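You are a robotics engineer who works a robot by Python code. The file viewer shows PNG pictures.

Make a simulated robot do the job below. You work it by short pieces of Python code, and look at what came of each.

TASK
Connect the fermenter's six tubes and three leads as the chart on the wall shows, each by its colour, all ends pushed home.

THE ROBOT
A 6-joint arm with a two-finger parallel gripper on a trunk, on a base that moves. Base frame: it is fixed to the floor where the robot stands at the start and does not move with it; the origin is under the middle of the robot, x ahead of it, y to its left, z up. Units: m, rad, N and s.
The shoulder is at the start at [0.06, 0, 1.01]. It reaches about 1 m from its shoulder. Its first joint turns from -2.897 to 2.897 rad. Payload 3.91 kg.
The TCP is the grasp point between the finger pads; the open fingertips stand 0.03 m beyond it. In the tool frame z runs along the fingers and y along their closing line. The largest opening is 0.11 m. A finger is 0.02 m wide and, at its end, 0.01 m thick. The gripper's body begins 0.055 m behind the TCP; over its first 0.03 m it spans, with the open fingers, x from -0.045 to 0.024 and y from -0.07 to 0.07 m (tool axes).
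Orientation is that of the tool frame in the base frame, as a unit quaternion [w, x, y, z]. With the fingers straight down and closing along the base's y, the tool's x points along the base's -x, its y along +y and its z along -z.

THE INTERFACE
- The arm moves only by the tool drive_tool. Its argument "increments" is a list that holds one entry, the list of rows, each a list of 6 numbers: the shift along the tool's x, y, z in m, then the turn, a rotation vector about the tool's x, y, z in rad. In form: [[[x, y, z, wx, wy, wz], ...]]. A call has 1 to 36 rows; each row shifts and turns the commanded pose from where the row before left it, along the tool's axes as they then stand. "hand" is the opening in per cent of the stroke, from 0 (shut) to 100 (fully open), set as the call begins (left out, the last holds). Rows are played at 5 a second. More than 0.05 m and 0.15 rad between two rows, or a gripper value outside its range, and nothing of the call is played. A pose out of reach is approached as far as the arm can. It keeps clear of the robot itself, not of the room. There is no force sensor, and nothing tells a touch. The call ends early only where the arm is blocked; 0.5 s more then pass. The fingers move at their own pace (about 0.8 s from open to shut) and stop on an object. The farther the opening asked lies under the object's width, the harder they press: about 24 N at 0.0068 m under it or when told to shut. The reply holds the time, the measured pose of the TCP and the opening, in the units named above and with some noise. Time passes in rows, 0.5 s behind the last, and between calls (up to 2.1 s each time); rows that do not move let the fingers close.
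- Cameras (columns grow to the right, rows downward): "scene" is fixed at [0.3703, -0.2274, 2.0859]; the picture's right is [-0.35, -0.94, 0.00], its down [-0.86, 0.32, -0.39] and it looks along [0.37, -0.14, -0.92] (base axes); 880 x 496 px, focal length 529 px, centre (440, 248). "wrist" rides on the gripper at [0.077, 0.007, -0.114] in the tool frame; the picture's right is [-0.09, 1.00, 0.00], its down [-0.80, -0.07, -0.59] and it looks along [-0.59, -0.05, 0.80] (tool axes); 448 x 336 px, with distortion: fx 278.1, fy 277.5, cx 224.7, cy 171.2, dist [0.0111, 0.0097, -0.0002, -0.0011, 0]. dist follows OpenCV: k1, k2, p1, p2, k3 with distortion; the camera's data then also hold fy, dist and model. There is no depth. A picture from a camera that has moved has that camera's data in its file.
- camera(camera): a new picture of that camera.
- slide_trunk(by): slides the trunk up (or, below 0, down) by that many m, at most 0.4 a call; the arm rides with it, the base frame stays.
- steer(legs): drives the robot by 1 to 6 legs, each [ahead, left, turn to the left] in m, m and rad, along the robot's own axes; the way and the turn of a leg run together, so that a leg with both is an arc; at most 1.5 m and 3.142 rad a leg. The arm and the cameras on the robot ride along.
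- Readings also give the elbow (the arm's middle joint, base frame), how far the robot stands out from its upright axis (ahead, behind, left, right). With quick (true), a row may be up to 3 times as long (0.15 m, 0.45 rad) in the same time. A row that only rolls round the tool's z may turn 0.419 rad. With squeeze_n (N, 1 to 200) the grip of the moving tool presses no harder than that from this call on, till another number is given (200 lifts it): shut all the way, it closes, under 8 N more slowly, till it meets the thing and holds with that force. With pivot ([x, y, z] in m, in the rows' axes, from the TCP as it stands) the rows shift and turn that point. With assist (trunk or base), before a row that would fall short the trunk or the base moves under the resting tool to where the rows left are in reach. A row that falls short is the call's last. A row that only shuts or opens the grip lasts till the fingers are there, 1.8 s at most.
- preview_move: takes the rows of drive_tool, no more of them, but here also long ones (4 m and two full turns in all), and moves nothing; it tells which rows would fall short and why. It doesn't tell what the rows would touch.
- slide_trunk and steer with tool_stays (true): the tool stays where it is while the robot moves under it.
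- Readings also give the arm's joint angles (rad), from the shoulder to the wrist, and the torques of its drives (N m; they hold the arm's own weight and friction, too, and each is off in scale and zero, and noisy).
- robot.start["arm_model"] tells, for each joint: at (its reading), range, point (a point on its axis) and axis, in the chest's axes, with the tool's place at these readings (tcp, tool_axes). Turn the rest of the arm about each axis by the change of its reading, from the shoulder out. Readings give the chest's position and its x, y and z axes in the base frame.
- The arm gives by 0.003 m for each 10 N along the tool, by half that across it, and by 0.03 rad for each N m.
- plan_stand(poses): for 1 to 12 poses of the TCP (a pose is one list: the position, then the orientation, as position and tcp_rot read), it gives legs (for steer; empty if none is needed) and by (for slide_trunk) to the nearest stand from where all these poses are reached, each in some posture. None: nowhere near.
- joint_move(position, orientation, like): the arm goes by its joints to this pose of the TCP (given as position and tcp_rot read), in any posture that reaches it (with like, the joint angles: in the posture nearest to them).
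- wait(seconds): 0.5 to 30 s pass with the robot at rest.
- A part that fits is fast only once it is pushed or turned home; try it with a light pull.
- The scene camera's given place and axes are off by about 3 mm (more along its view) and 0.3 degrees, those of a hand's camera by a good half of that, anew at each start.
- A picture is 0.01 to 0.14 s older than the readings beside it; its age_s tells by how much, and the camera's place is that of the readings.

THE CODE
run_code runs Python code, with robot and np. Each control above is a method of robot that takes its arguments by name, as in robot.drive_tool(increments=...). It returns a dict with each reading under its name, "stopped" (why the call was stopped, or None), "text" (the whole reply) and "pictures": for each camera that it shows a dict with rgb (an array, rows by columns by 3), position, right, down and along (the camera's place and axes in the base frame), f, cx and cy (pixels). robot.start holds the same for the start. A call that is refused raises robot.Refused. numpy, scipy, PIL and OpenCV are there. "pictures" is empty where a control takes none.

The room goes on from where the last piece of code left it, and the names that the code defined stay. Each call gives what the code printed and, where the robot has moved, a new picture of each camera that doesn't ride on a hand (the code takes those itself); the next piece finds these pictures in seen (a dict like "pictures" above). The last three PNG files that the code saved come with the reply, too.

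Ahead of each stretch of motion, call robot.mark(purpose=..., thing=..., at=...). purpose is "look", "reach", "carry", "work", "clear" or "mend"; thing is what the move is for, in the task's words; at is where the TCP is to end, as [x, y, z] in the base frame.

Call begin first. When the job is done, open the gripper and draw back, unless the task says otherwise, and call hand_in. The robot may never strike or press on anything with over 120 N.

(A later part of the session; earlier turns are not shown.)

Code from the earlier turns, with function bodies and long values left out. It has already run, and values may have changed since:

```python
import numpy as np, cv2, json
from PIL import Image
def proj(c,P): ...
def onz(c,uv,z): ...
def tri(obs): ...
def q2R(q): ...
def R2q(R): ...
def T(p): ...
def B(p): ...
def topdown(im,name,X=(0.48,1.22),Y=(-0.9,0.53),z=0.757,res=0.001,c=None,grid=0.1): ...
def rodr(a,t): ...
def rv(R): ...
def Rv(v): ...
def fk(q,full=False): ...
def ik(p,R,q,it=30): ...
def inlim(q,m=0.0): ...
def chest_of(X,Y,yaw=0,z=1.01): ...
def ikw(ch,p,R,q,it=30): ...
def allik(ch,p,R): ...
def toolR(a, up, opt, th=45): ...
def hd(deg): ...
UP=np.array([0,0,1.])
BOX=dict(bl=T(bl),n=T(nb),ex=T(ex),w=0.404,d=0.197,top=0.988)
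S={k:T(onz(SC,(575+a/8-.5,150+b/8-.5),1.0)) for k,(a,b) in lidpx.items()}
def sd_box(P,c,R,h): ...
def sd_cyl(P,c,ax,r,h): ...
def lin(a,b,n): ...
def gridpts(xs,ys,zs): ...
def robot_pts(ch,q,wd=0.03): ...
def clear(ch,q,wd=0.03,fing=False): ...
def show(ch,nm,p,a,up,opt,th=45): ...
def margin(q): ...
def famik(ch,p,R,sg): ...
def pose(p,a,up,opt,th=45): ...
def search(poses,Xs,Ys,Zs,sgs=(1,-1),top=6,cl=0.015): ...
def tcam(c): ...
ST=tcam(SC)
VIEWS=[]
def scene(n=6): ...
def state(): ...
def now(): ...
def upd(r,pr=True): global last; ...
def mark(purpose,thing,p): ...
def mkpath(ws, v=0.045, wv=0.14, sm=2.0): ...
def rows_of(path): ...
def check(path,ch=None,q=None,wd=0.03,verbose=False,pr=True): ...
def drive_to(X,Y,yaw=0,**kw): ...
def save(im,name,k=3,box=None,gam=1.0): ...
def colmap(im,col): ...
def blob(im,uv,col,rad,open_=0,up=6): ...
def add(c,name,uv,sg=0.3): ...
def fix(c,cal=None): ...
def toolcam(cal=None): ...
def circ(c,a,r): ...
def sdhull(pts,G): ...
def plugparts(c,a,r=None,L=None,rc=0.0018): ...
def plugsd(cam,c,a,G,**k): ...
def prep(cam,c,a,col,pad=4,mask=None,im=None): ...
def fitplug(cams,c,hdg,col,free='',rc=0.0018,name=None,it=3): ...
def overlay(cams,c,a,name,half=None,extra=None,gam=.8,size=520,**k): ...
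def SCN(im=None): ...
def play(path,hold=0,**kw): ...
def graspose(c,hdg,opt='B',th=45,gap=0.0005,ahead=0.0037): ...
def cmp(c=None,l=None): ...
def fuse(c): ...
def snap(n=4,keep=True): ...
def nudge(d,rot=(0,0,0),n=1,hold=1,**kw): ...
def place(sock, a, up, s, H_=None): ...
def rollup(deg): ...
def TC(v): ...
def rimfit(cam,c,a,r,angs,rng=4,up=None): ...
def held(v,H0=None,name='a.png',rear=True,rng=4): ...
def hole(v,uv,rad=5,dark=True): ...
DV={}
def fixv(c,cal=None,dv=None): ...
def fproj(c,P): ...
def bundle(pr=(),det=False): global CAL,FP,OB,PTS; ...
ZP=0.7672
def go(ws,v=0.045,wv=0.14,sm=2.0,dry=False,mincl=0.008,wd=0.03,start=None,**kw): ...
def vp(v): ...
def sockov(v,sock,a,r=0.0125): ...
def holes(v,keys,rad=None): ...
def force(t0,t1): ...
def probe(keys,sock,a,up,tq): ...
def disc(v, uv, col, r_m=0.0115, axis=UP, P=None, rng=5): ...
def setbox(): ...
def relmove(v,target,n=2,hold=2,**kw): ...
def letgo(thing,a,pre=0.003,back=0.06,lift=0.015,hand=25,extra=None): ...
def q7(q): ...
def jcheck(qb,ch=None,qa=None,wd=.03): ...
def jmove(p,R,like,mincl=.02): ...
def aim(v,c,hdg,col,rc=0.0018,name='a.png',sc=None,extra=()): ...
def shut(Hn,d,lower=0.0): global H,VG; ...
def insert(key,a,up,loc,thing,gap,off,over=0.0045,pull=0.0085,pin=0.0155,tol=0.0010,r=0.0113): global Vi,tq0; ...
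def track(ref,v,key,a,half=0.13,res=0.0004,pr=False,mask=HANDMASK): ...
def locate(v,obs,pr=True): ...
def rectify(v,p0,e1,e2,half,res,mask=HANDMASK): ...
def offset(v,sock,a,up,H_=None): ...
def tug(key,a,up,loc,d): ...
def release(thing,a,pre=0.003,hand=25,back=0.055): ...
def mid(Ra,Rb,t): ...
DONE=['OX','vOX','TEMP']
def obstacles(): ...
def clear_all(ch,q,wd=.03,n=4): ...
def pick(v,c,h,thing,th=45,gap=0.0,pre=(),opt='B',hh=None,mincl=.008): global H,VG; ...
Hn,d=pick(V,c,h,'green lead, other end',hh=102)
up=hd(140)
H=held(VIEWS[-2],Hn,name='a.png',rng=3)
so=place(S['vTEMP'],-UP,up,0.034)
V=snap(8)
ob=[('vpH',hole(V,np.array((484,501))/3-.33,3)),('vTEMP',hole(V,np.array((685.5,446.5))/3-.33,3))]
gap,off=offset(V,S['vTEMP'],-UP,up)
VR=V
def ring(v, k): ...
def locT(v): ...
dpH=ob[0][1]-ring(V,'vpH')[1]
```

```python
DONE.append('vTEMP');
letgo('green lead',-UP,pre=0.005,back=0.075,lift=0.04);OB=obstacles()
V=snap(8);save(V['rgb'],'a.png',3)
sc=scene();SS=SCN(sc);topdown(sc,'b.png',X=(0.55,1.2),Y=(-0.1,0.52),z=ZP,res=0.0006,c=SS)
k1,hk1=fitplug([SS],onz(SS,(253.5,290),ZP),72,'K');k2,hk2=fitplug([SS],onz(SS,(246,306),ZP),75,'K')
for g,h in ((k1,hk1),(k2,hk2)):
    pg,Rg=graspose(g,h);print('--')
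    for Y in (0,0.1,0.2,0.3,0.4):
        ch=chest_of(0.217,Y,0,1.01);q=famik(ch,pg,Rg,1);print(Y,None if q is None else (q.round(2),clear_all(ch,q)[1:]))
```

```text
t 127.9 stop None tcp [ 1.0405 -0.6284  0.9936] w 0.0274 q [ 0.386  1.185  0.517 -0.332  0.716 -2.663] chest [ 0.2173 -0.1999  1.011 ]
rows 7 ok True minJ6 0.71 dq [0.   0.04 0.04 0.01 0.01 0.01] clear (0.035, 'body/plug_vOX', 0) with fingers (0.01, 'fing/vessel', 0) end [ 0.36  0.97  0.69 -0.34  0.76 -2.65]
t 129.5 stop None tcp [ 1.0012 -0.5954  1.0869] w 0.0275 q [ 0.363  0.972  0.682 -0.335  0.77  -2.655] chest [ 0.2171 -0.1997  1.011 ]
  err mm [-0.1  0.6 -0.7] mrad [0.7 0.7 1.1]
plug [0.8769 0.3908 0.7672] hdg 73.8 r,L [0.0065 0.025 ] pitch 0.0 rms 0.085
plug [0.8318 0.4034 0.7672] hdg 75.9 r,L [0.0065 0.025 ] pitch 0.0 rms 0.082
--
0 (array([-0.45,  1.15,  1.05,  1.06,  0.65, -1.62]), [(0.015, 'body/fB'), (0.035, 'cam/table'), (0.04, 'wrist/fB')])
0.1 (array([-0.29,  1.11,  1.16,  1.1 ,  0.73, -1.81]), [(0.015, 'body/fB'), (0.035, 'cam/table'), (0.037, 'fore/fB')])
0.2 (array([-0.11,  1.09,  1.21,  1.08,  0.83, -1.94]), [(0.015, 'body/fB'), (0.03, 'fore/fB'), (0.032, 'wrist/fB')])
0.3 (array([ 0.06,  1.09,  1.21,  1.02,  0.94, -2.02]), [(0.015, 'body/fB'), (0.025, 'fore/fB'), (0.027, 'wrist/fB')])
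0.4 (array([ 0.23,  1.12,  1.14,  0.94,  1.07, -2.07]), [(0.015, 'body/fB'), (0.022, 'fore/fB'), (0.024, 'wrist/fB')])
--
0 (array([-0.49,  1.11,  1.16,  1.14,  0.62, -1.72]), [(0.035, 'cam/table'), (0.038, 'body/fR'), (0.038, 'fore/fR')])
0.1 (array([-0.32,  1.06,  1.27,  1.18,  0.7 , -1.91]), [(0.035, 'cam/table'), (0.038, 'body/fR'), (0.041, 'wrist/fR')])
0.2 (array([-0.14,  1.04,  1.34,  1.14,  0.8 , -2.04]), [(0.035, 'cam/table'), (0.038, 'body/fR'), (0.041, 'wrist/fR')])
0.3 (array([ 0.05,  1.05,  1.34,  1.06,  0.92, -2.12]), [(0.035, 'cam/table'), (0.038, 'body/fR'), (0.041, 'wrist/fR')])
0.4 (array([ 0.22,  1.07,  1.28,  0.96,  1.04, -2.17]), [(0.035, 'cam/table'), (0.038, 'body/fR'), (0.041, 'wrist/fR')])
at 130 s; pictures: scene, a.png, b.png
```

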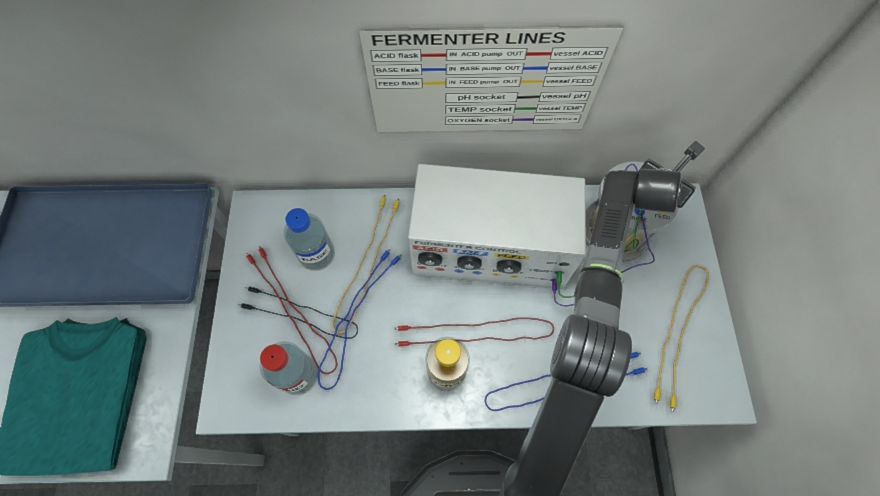

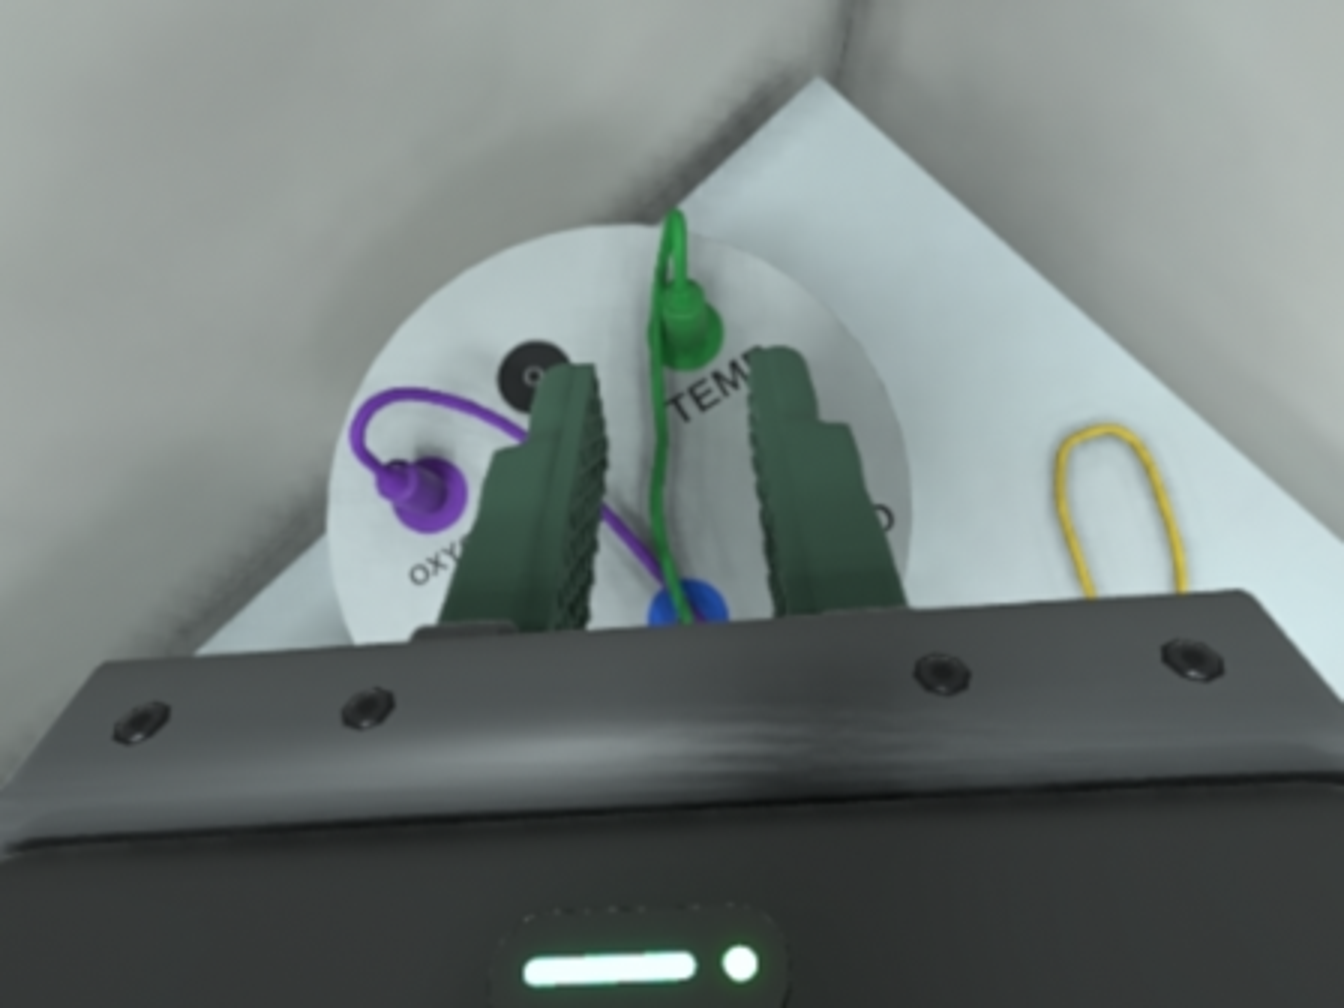

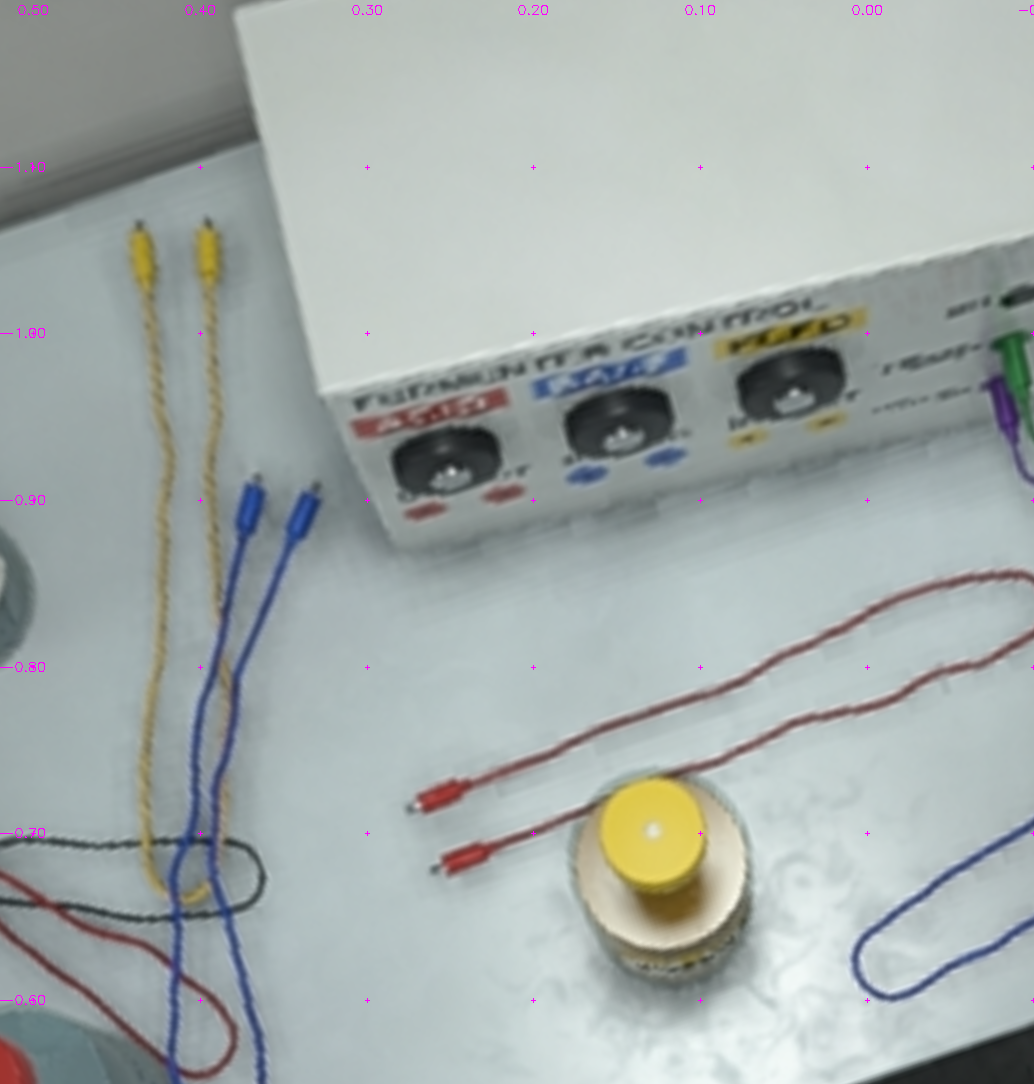

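```python
def topdown(im,name,X=(0.48,1.22),Y=(-0.9,0.53),z=None,res=0.001,grid=0.1):
    c=fix(ST);z=z or ZP;xs=np.arange(X[1],X[0],-res);ys=np.arange(Y[1],Y[0],-res);G=np.stack(np.meshgrid(xs,ys,indexing='ij'),-1).reshape(-1,2)
    uv=fproj(c,np.c_[G,np.full(len(G),z)]).reshape(len(xs),len(ys),2).astype(np.float32);o=cv2.remap(np.clip(im,0,255).astype(np.uint8),uv[...,0],uv[...,1],cv2.INTER_CUBIC)
    for gx in np.arange(np.ceil(X[0]/grid)*grid,X[1],grid):
        r_=int(round((X[1]-gx)/res));cv2.putText(o,'%.1f'%gx,(2,r_+4),0,0.45,(255,0,255),1)
        for gy in np.arange(np.ceil(Y[0]/grid)*grid,Y[1],grid): cv2.drawMarker(o,(int(round((Y[1]-gy)/res)),r_),(255,0,255),0,5)
    for gy in np.arange(np.ceil(Y[0]/grid)*grid,Y[1],grid): cv2.putText(o,'%.1f'%gy,(int(round((Y[1]-gy)/res))-14,14),0,0.45,(255,0,255),1)
    Image.fromarray(o).save(name)
pg,Rg=graspose(k2,hk2);hov=pg-0.09*Rg[:,2];ch,q=state();YB=0.15;ch2=(ch[0]+[0,YB-ch[0][1],0],ch[1]);p_,R_=now();p2=p_+[0,YB-ch[0][1],0]
print([clear((ch[0]+[0,y,0],ch[1]),q,.03,True) for y in np.linspace(0,.35,6)])
ws=[(np.array([0.88,0.0,1.11]),mid(R_,Rg,.45)),(hov+np.array([0.0,-0.04,0.15]),mid(R_,Rg,.9)),(hov,Rg)]
ok,qs,cl=check(mkpath([(p2,R_)]+ws,sm=3),ch2,q)
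if ok and cl>.025:
    mark('reach','black lead',p2);drive_to(0.217,YB)
    mark('reach','black lead',hov);go(ws,sm=3,hold=2,mincl=.02)
    V=snap(8);save(V['rgb'],'c.png',2);c,h=aim(V,k2,hk2,'K',sc=sc);sc2=scene();topdown(sc2,'b.png')
```

```text
[(0.081, 'fing/plug_vTEMP'), (0.077, 'fing/plug_vOX'), (0.057, 'fing/box'), (0.057, 'fing/box'), (0.057, 'fing/box'), (0.057, 'fing/box')]
rows 20 ok True minJ6 0.77 dq [0.04 0.08 0.05 0.1  0.09 0.09] clear (0.014, 'body/fR', 19) with fingers (0.014, 'body/fR', 19) end [-0.13  0.89  1.41  1.08  0.84 -1.96]
at 130 s; pictures: none, as the robot has not moved
```

```python
hov=pg-hd(hk2)*.012+UP*.06+hd(hk2-90)*.006
ws=[(np.array([0.89,0.05,1.11]),mid(R_,Rg,.5)),(hov+np.array([0.01,-0.03,0.17]),mid(R_,Rg,.95)),(hov,Rg)]
ok,qs,cl=check(mkpath([(p2,R_)]+ws,sm=3),ch2,q)
if ok and cl>.025:
    mark('reach','black lead',p2);drive_to(0.217,YB)
    mark('reach','black lead',hov);go(ws,sm=3,hold=2,mincl=.02)
    V=snap(8);save(V['rgb'],'c.png',2);c,h=aim(V,k2,hk2,'K',sc=sc);sc2=scene();topdown(sc2,'b.png')
```

```text
rows 21 ok True minJ6 0.77 dq [0.04 0.07 0.04 0.1  0.09 0.1 ] clear (0.035, 'body/fR', 19) with fingers (0.035, 'body/fR', 19) end [-0.22  0.93  1.33  1.07  0.8  -1.87]
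t 132.1 stop None tcp [ 1.0048 -0.2464  1.0871] w 0.0275 q [ 0.363  0.972  0.679 -0.333  0.773 -2.656] chest [0.2169 0.1497 1.0097]
rows 21 ok True minJ6 0.77 dq [0.04 0.07 0.05 0.1  0.09 0.1 ] clear (0.035, 'body/fR', 19) with fingers (0.035, 'body/fR', 19) end [-0.22  0.93  1.33  1.07  0.8  -1.87]
t 137.5 stop None tcp [0.8287 0.3717 0.8509] w 0.0275 q [-0.218  0.925  1.34   1.077  0.803 -1.869] chest [0.2182 0.15   1.0097]
  err mm [-1.7 -0.1  0.9] mrad [ 0.1 -0.2 -0.1]
plug [0.8318 0.4034 0.7672] hdg 75.9 r,L [0.0065 0.025 ] pitch 0.0 rms 0.082
plug [0.8319 0.4016 0.7672] hdg 77.2 r,L [0.0065 0.025 ] pitch 0.0 rms 0.232
locate [-0.3  0.8  1.2  0.5  0.1  0.1] n 1 rms px 0.01
at 137 s; pictures: scene, c.png, a.png, b.png
```

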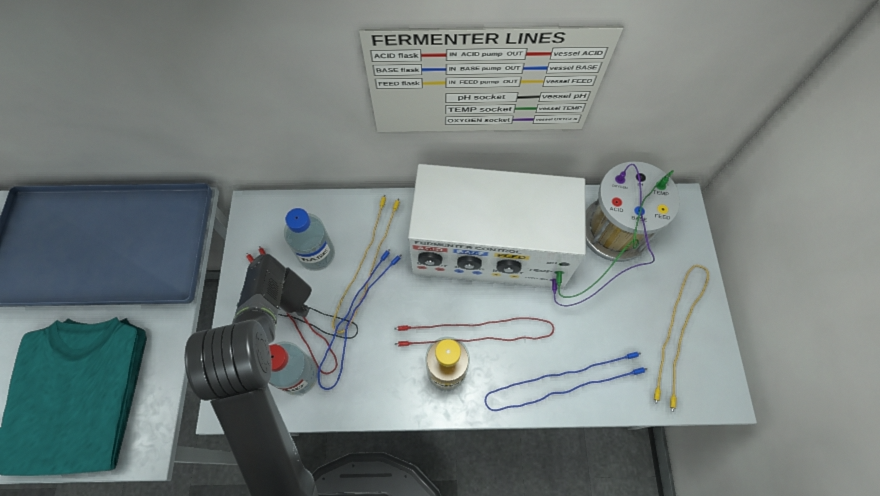

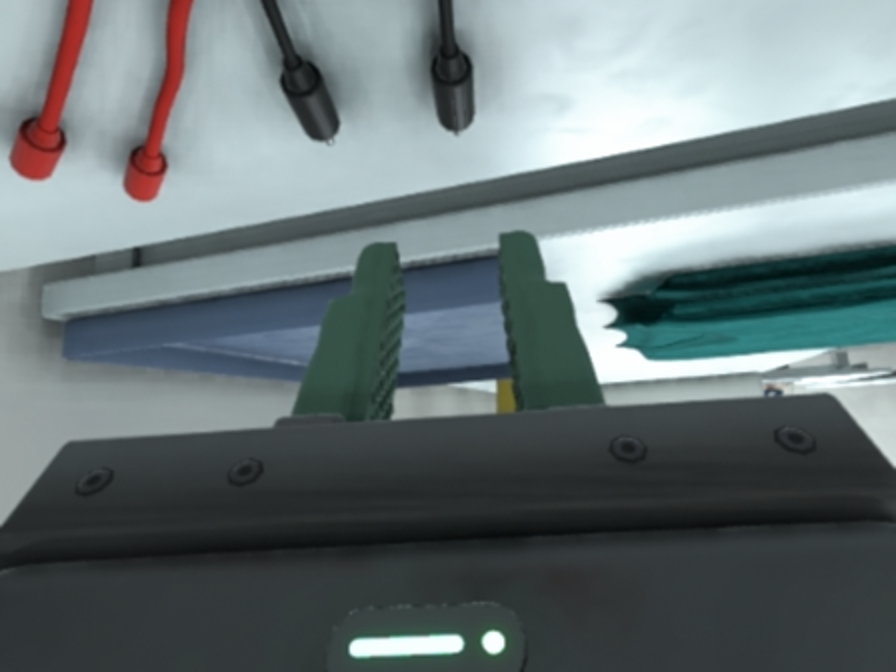

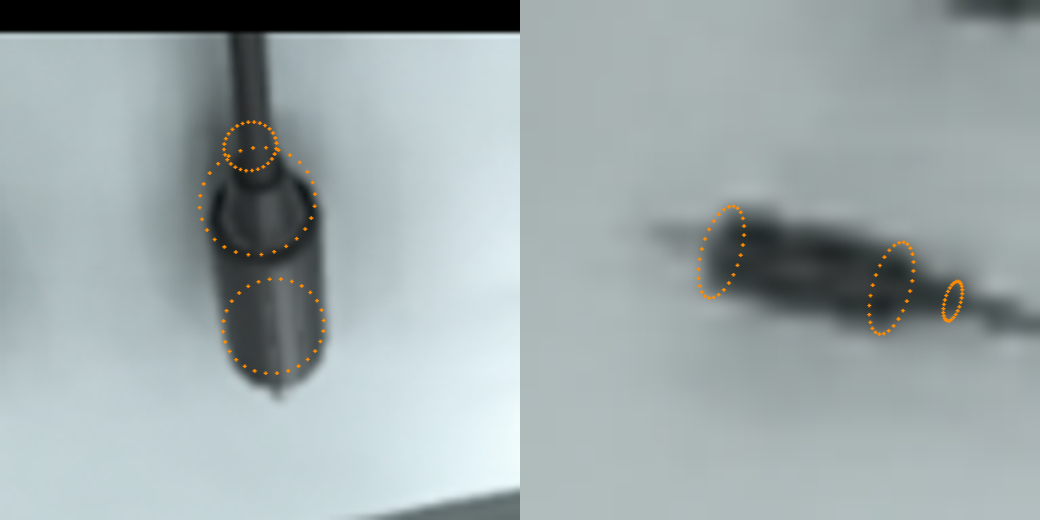

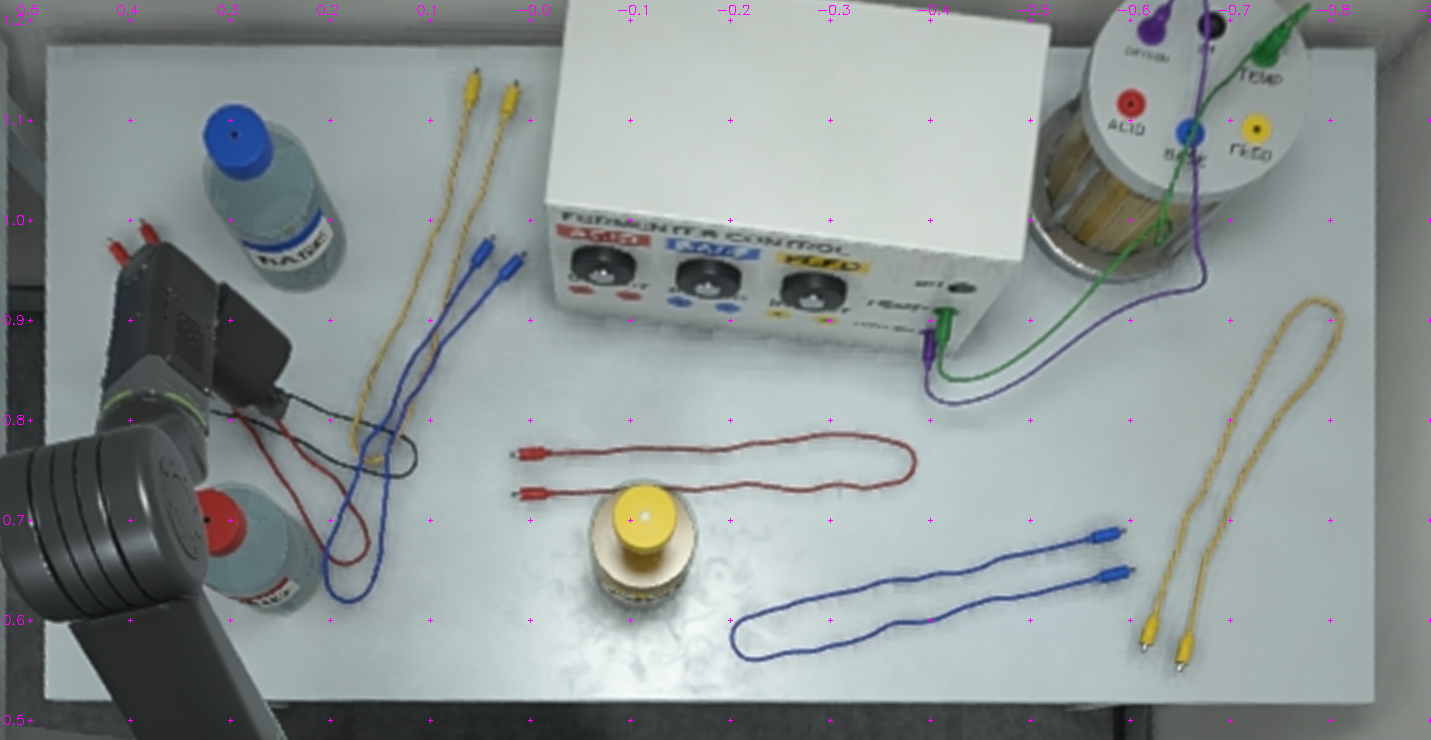

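```python
uv=proj(fixv(V),c)+[0.55,1.3];DV.pop(V['id']);locate(V,[(c,uv)])
Hn,d=pick(V,c,h,'black lead')
```

```text
locate [-0.2  0.4  0.5  0.2  0.1  0. ] n 1 rms px 0.00
rows 6 ok True minJ6 0.76 dq [0.   0.04 0.01 0.03 0.01 0.04] clear (0.034, 'body/fR', 0) with fingers (0.001, 'fing/table', 5) end [-0.23  1.05  1.31  1.16  0.76 -1.99]
t 139.3 stop None tcp [0.829  0.3857 0.7891] w 0.0275 q [-0.234  1.052  1.3    1.154  0.766 -1.979] chest [0.2183 0.15   1.0097]
  err mm [0.9 0.5 0. ] mrad [-1.7  1.5  2.6]
front, rear off (mm) [[-0.69, 0.16, -0.33], [-0.95, 0.22, -0.25]]
at 139 s; pictures: scene, a.png
```

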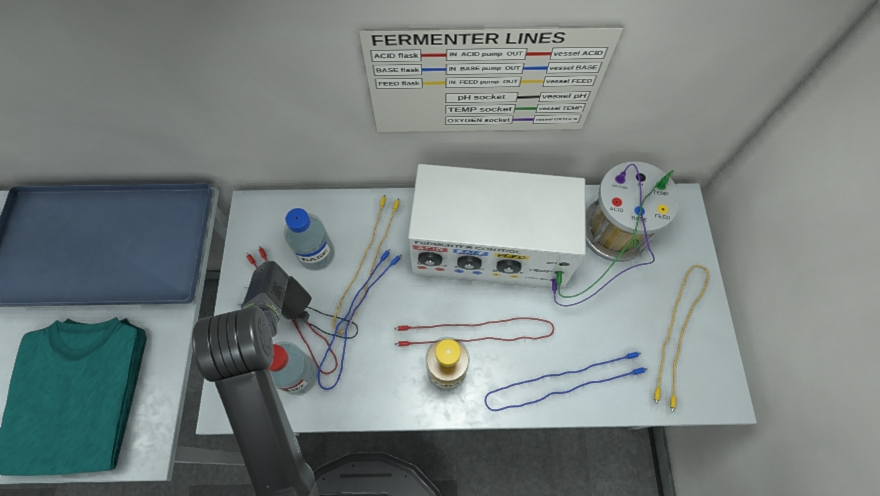

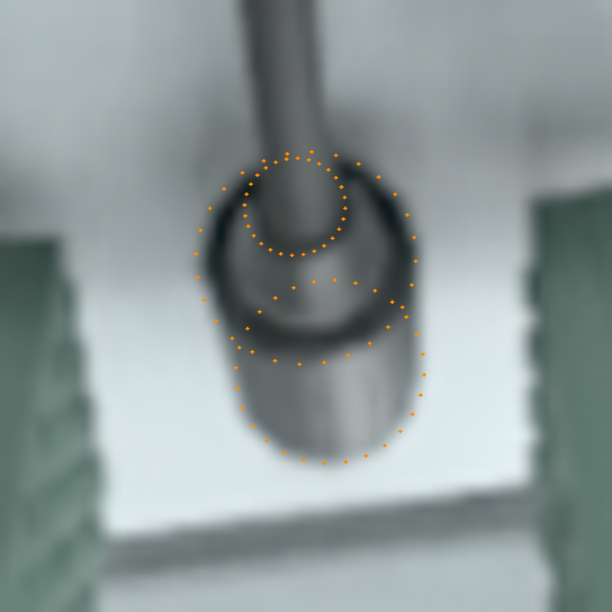

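```python
shut(Hn,d)
p_,R_=now()
ws=[(p_+UP*.03+hd(h)*.02,R_,.02),(np.array([0.84,0.56,0.97]),toolR(hd(76),UP,'B',45)),(np.array([0.81,0.60,1.15]),toolR(hd(62),UP,'B',43)),(np.array([0.77,0.52,1.33]),toolR(hd(40),UP,'B',42)),(np.array([0.77,0.42,1.47]),toolR(hd(15),UP,'B',42))]
path=go(ws,v=.03,wv=.11,sm=3,wd=.012,dry=True);ok,qs,cl=check(path,wd=.012,pr=False);print(qs[::4].round(2))
if ok and cl>.02 and qs[:,2].min()>.3:
    mark('carry','black lead to the pH socket',ws[-1][0]);go(ws,v=.03,wv=.11,sm=3,wd=.012,hold=2)
    ims=[scene(1) for i in range(4)];save(np.min(ims,0),'a.png',4,(100,130,440,440))
```

```text
t 139.7 stop None tcp [0.8283 0.3854 0.7882] w 0.0275 q [-0.236  1.052  1.3    1.155  0.764 -1.981] chest [0.2183 0.15   1.0097]
t 141.1 stop None tcp [0.8279 0.3855 0.7884] w 0.0123 q [-0.236  1.052  1.302  1.154  0.764 -1.979] chest [0.2183 0.15   1.0097]
front shift up 0.58 y 0.03 | rear up 0.47 y -0.35 mm
held {'c': array([ 0.0013, -0.0001,  0.0288]), 'a': array([-0.7102,  0.    ,  0.704 ])} angle to z -45.3
rows 31 ok True minJ6 0.74 dq [0.04 0.04 0.08 0.08 0.08 0.12] clear (0.037, 'cam/table', 0) with fingers (0.003, 'fing/table', 0) end [-0.73  0.4   0.51 -0.3   1.56  0.36]
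[[-0.24  1.05  1.3   1.15  0.76 -1.98]
 [-0.3   0.98  1.28  1.09  0.76 -1.83]
 [-0.46  0.88  1.19  0.93  0.74 -1.48]
 [-0.59  0.78  1.09  0.71  0.75 -1.09]
 [-0.7   0.64  1.03  0.4   0.8  -0.6 ]
 [-0.74  0.49  1.    0.14  0.92 -0.21]
 [-0.77  0.38  0.89 -0.07  1.14  0.1 ]
 [-0.74  0.37  0.65 -0.24  1.42  0.31]]
rows 31 ok True minJ6 0.74 dq [0.04 0.04 0.08 0.08 0.08 0.12] clear (0.037, 'cam/table', 0) with fingers (0.003, 'fing/table', 0) end [-0.73  0.4   0.51 -0.3   1.56  0.36]
t 148.6 stop None tcp [0.7709 0.4209 1.4703] w 0.0123 q [-0.723  0.407  0.496 -0.3    1.56   0.358] chest [0.2162 0.1508 1.0103]
  err mm [0.2 0.5 1. ] mrad [-0.3  0.6 -3.1]
at 150 s; pictures: scene, b.png, a.png
```

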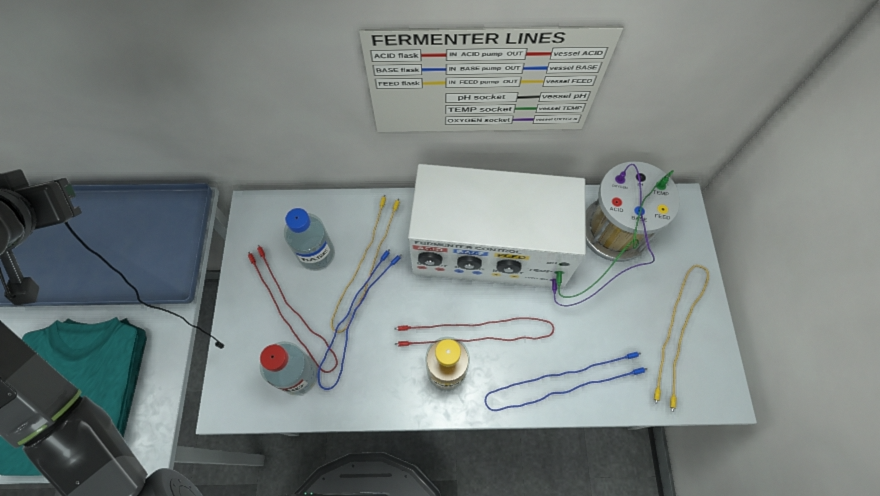

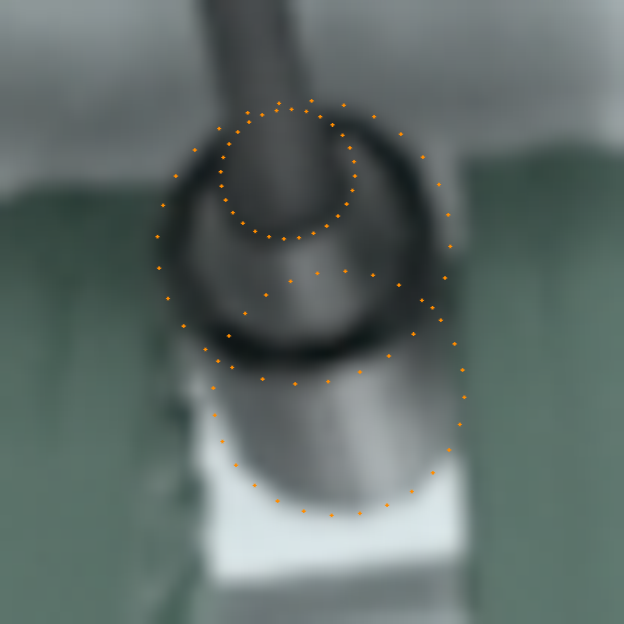

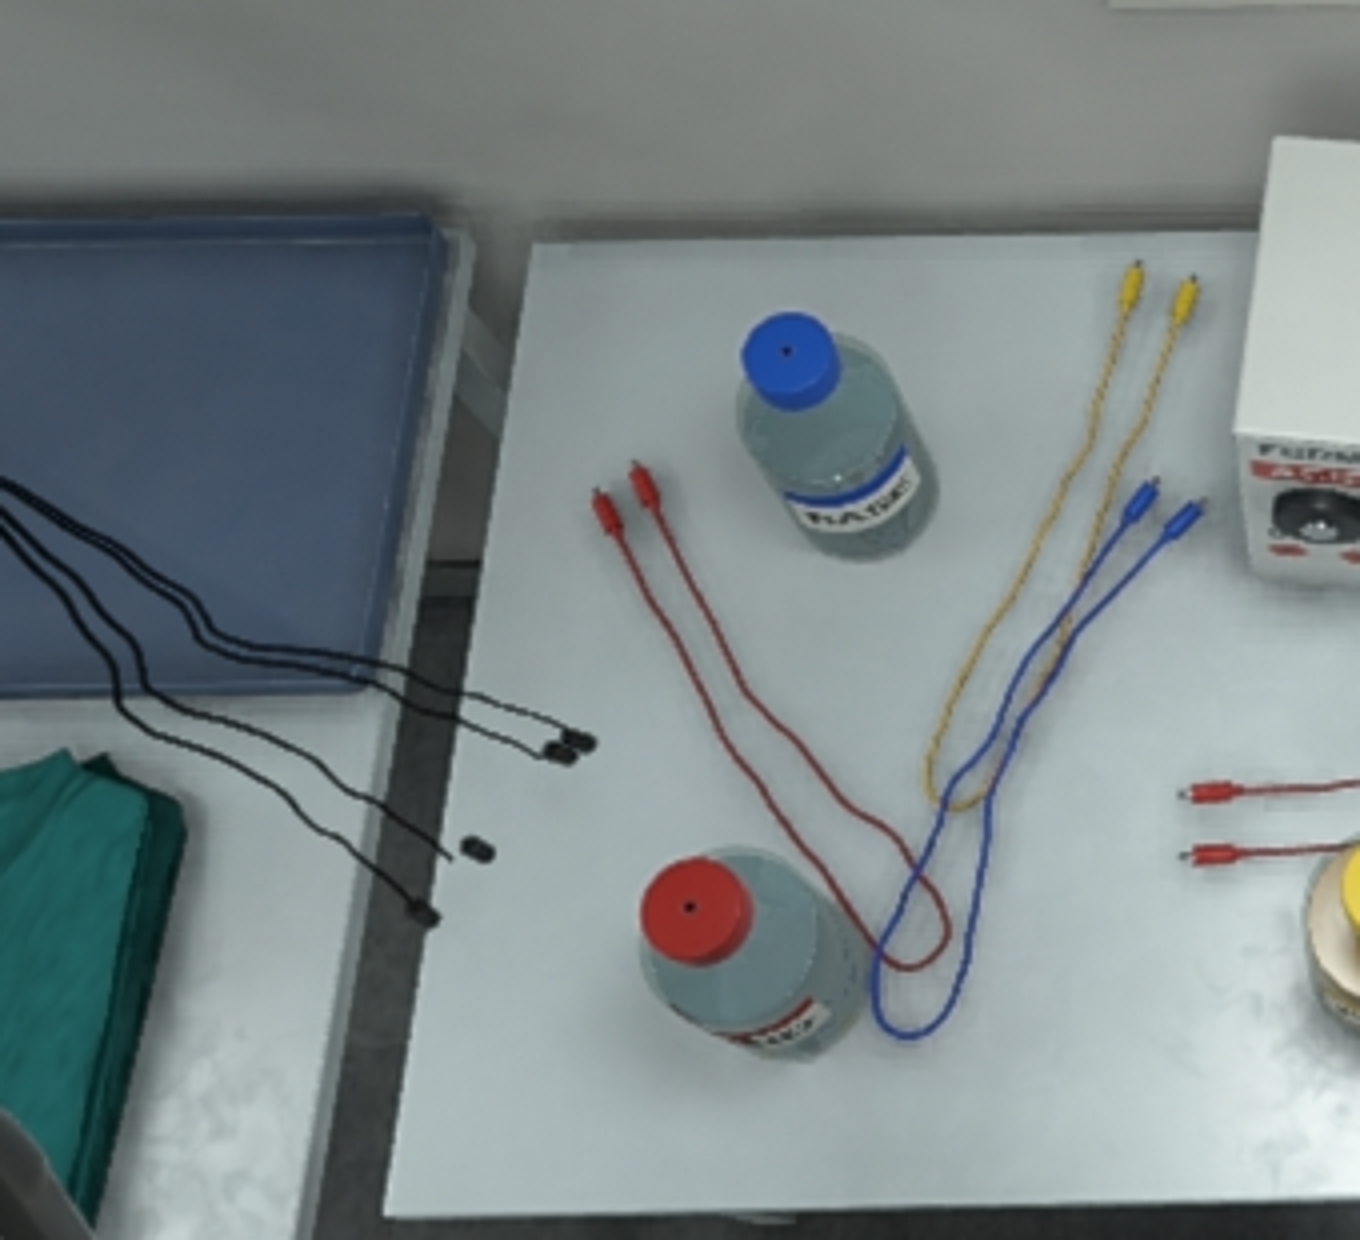

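```python
Rl=toolR(hd(0),UP,'B',42)
mark('carry','black lead to the pH socket',[0.805,-0.48,1.47])
go([(np.array([0.805,0.3,1.47]),mid(now()[1],Rl,.4)),(np.array([0.805,-0.06,1.47]),Rl)],v=.034,sm=7,wd=.012)
ims=[scene(1) for i in range(3)];save(np.min(ims,0),'a.png',4,(280,130,620,440))
```

```text
rows 22 ok True minJ6 1.50 dq [0.08 0.02 0.03 0.04 0.02 0.05] clear (0.286, 'upper/fR', 0) with fingers (0.286, 'upper/fR', 0) end [ 0.35  0.43  0.38  0.23  1.63 -0.25]
t 156.3 stop None tcp [ 0.804  -0.063   1.4673] w 0.0124 q [ 0.351  0.424  0.396  0.236  1.618 -0.255] chest [0.2168 0.1482 1.01  ]
  err mm [-1.1 -3.  -2.7] mrad [2.8 2.7 0.3]
at 158 s; pictures: scene, a.png
```

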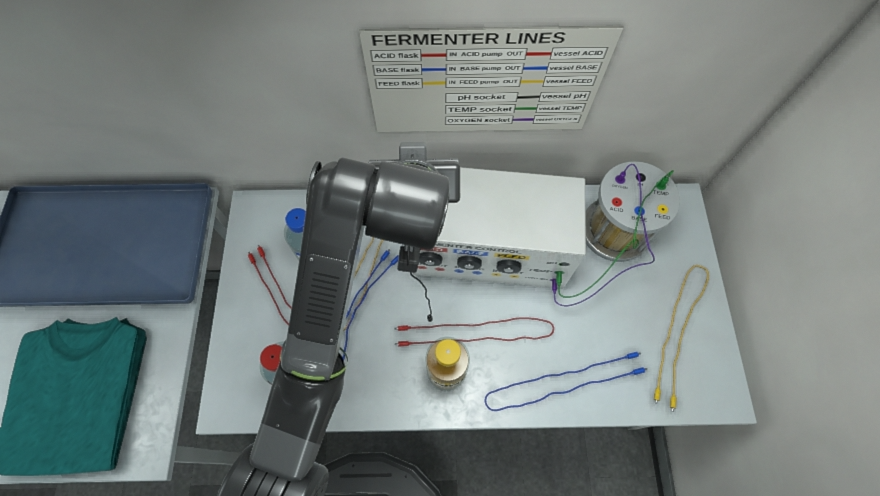

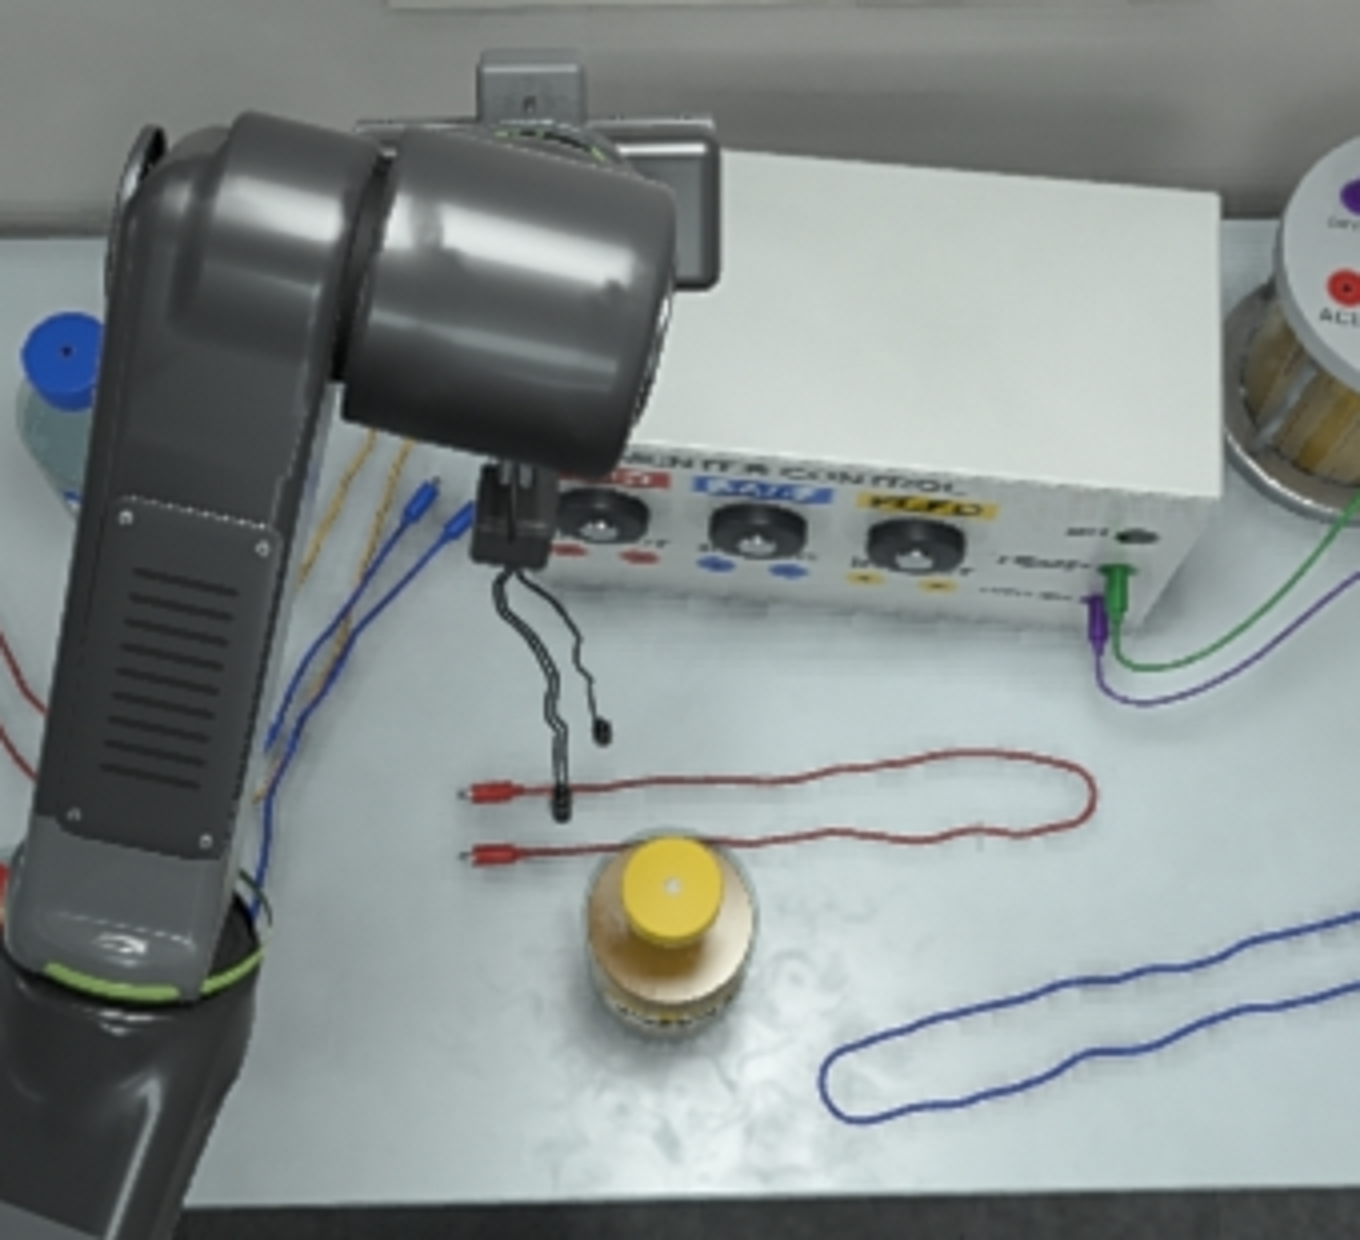

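```python
mark('carry','black lead to the pH socket',[0.804,-0.40,1.47])
drive_to(0.217,-0.19)
n=BOX['n'];UPR=rollup(-20);via=place(S['pH']+UPR*.045,n,UPR,0.07)
ws=[(np.array([0.765,-0.47,1.44]),Rl,0.012),(np.array([0.765,-0.49,1.385]),Rl,0.012),(np.array([0.762,-0.57,1.32]),toolR(hd(8),UP,'B',42),0.025),(np.array([0.74,-0.67,1.22]),toolR(hd(10),UP,'B',42)),(np.array([0.68,-0.66,1.12]),toolR(hd(10),UP,'B',42)),(np.array([0.68,-0.54,1.05]),toolR(hd(5),rollup(-8),'B',45)),via]
path=go(ws,v=.033,wv=.11,sm=3,wd=.012,dry=True);ok,qs,cl=check(path,wd=.012,pr=False);print(qs[::4].round(2))
check(mkpath([via,place(S['pH'],n,UPR,0.034),place(S['pH'],n,UPR,0)],v=.02),state()[0],qs[-1],wd=.012);
```

```text
t 160.1 stop None tcp [ 0.8068 -0.3852  1.4666] w 0.0124 q [ 0.347  0.424  0.396  0.234  1.618 -0.253] chest [ 0.2168 -0.1792  1.01  ]
rows 38 ok True minJ6 0.64 dq [0.06 0.04 0.1  0.04 0.07 0.07] clear (0.105, 'body/wall', 23) with fingers (0.074, 'fing/box', 37) end [ 0.56  0.5   1.6   1.05  0.64 -1.04]
[[ 0.35  0.42  0.4   0.23  1.62 -0.25]
 [ 0.41  0.41  0.44  0.27  1.6  -0.31]
 [ 0.52  0.41  0.48  0.34  1.59 -0.39]
 [ 0.58  0.39  0.58  0.37  1.52 -0.47]
 [ 0.66  0.42  0.68  0.45  1.45 -0.61]
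 [ 0.81  0.56  0.65  0.58  1.47 -0.88]
 [ 0.93  0.67  0.73  0.65  1.4  -1.1 ]
 [ 0.97  0.59  1.11  0.74  1.19 -1.3 ]
 [ 0.85  0.5   1.45  0.88  0.95 -1.28]
 [ 0.61  0.5   1.59  1.02  0.69 -1.08]]
rows 7 ok True minJ6 0.56 dq [0.02 0.04 0.04 0.03 0.02 0.04] clear (0.043, 'body/box', 6) with fingers (0.004, 'fing/box', 6) end [ 0.48  0.67  1.47  1.08  0.56 -1.03]
at 160 s; pictures: scene
```

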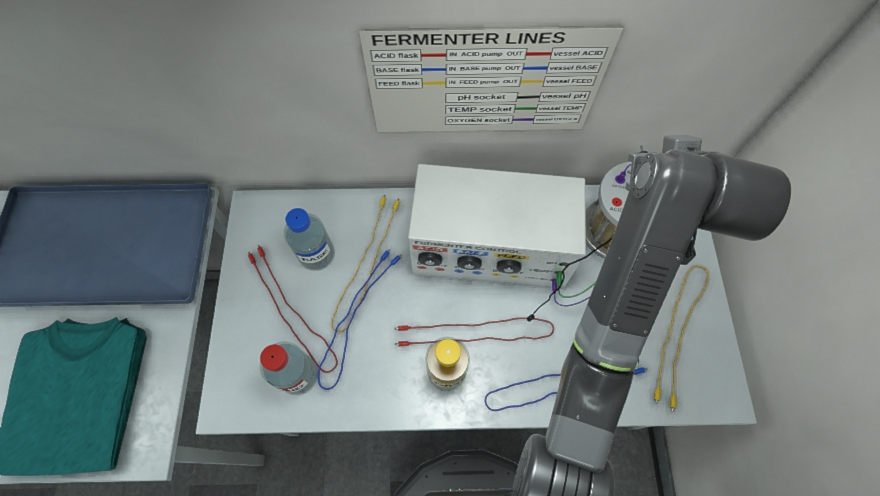

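```python
ws[0]=(np.array([0.765,-0.46,1.46]),Rl,0.012);UPR=rollup(-15);via=place(S['pH']+UPR*.045,n,UPR,0.07);ws[-1]=via
mark('carry','black lead to the pH socket',via[0])
go(ws,v=.036,wv=.11,sm=3,wd=.012,hold=2)
V=snap(8);save(V['rgb'],'a.png',3);H2=held(V,name='c.png',rng=3);sc=scene(4);save(sc,'b.png',5,(440,200,730,440))
```

```text
rows 37 ok True minJ6 0.55 dq [0.08 0.04 0.11 0.04 0.09 0.07] clear (0.105, 'body/wall', 24) with fingers (0.074, 'fing/box', 36) end [ 0.52  0.48  1.63  0.98  0.55 -1.02]
t 169.7 stop None tcp [ 0.7641 -0.3918  0.9996] w 0.0124 q [ 0.517  0.475  1.637  0.998  0.548 -1.03 ] chest [ 0.218  -0.1812  1.0104]
  err mm [-0.5  0.9 -0.3] mrad [ 1.6 -4.8 -5. ]
front shift up 0.12 y -0.17 | rear up 0.21 y -0.22 mm
held {'c': array([ 0.0011, -0.0002,  0.0287]), 'a': array([-0.7077,  0.    ,  0.7065])} angle to z -45.1
at 170 s; pictures: scene, a.png, c.png, b.png
```

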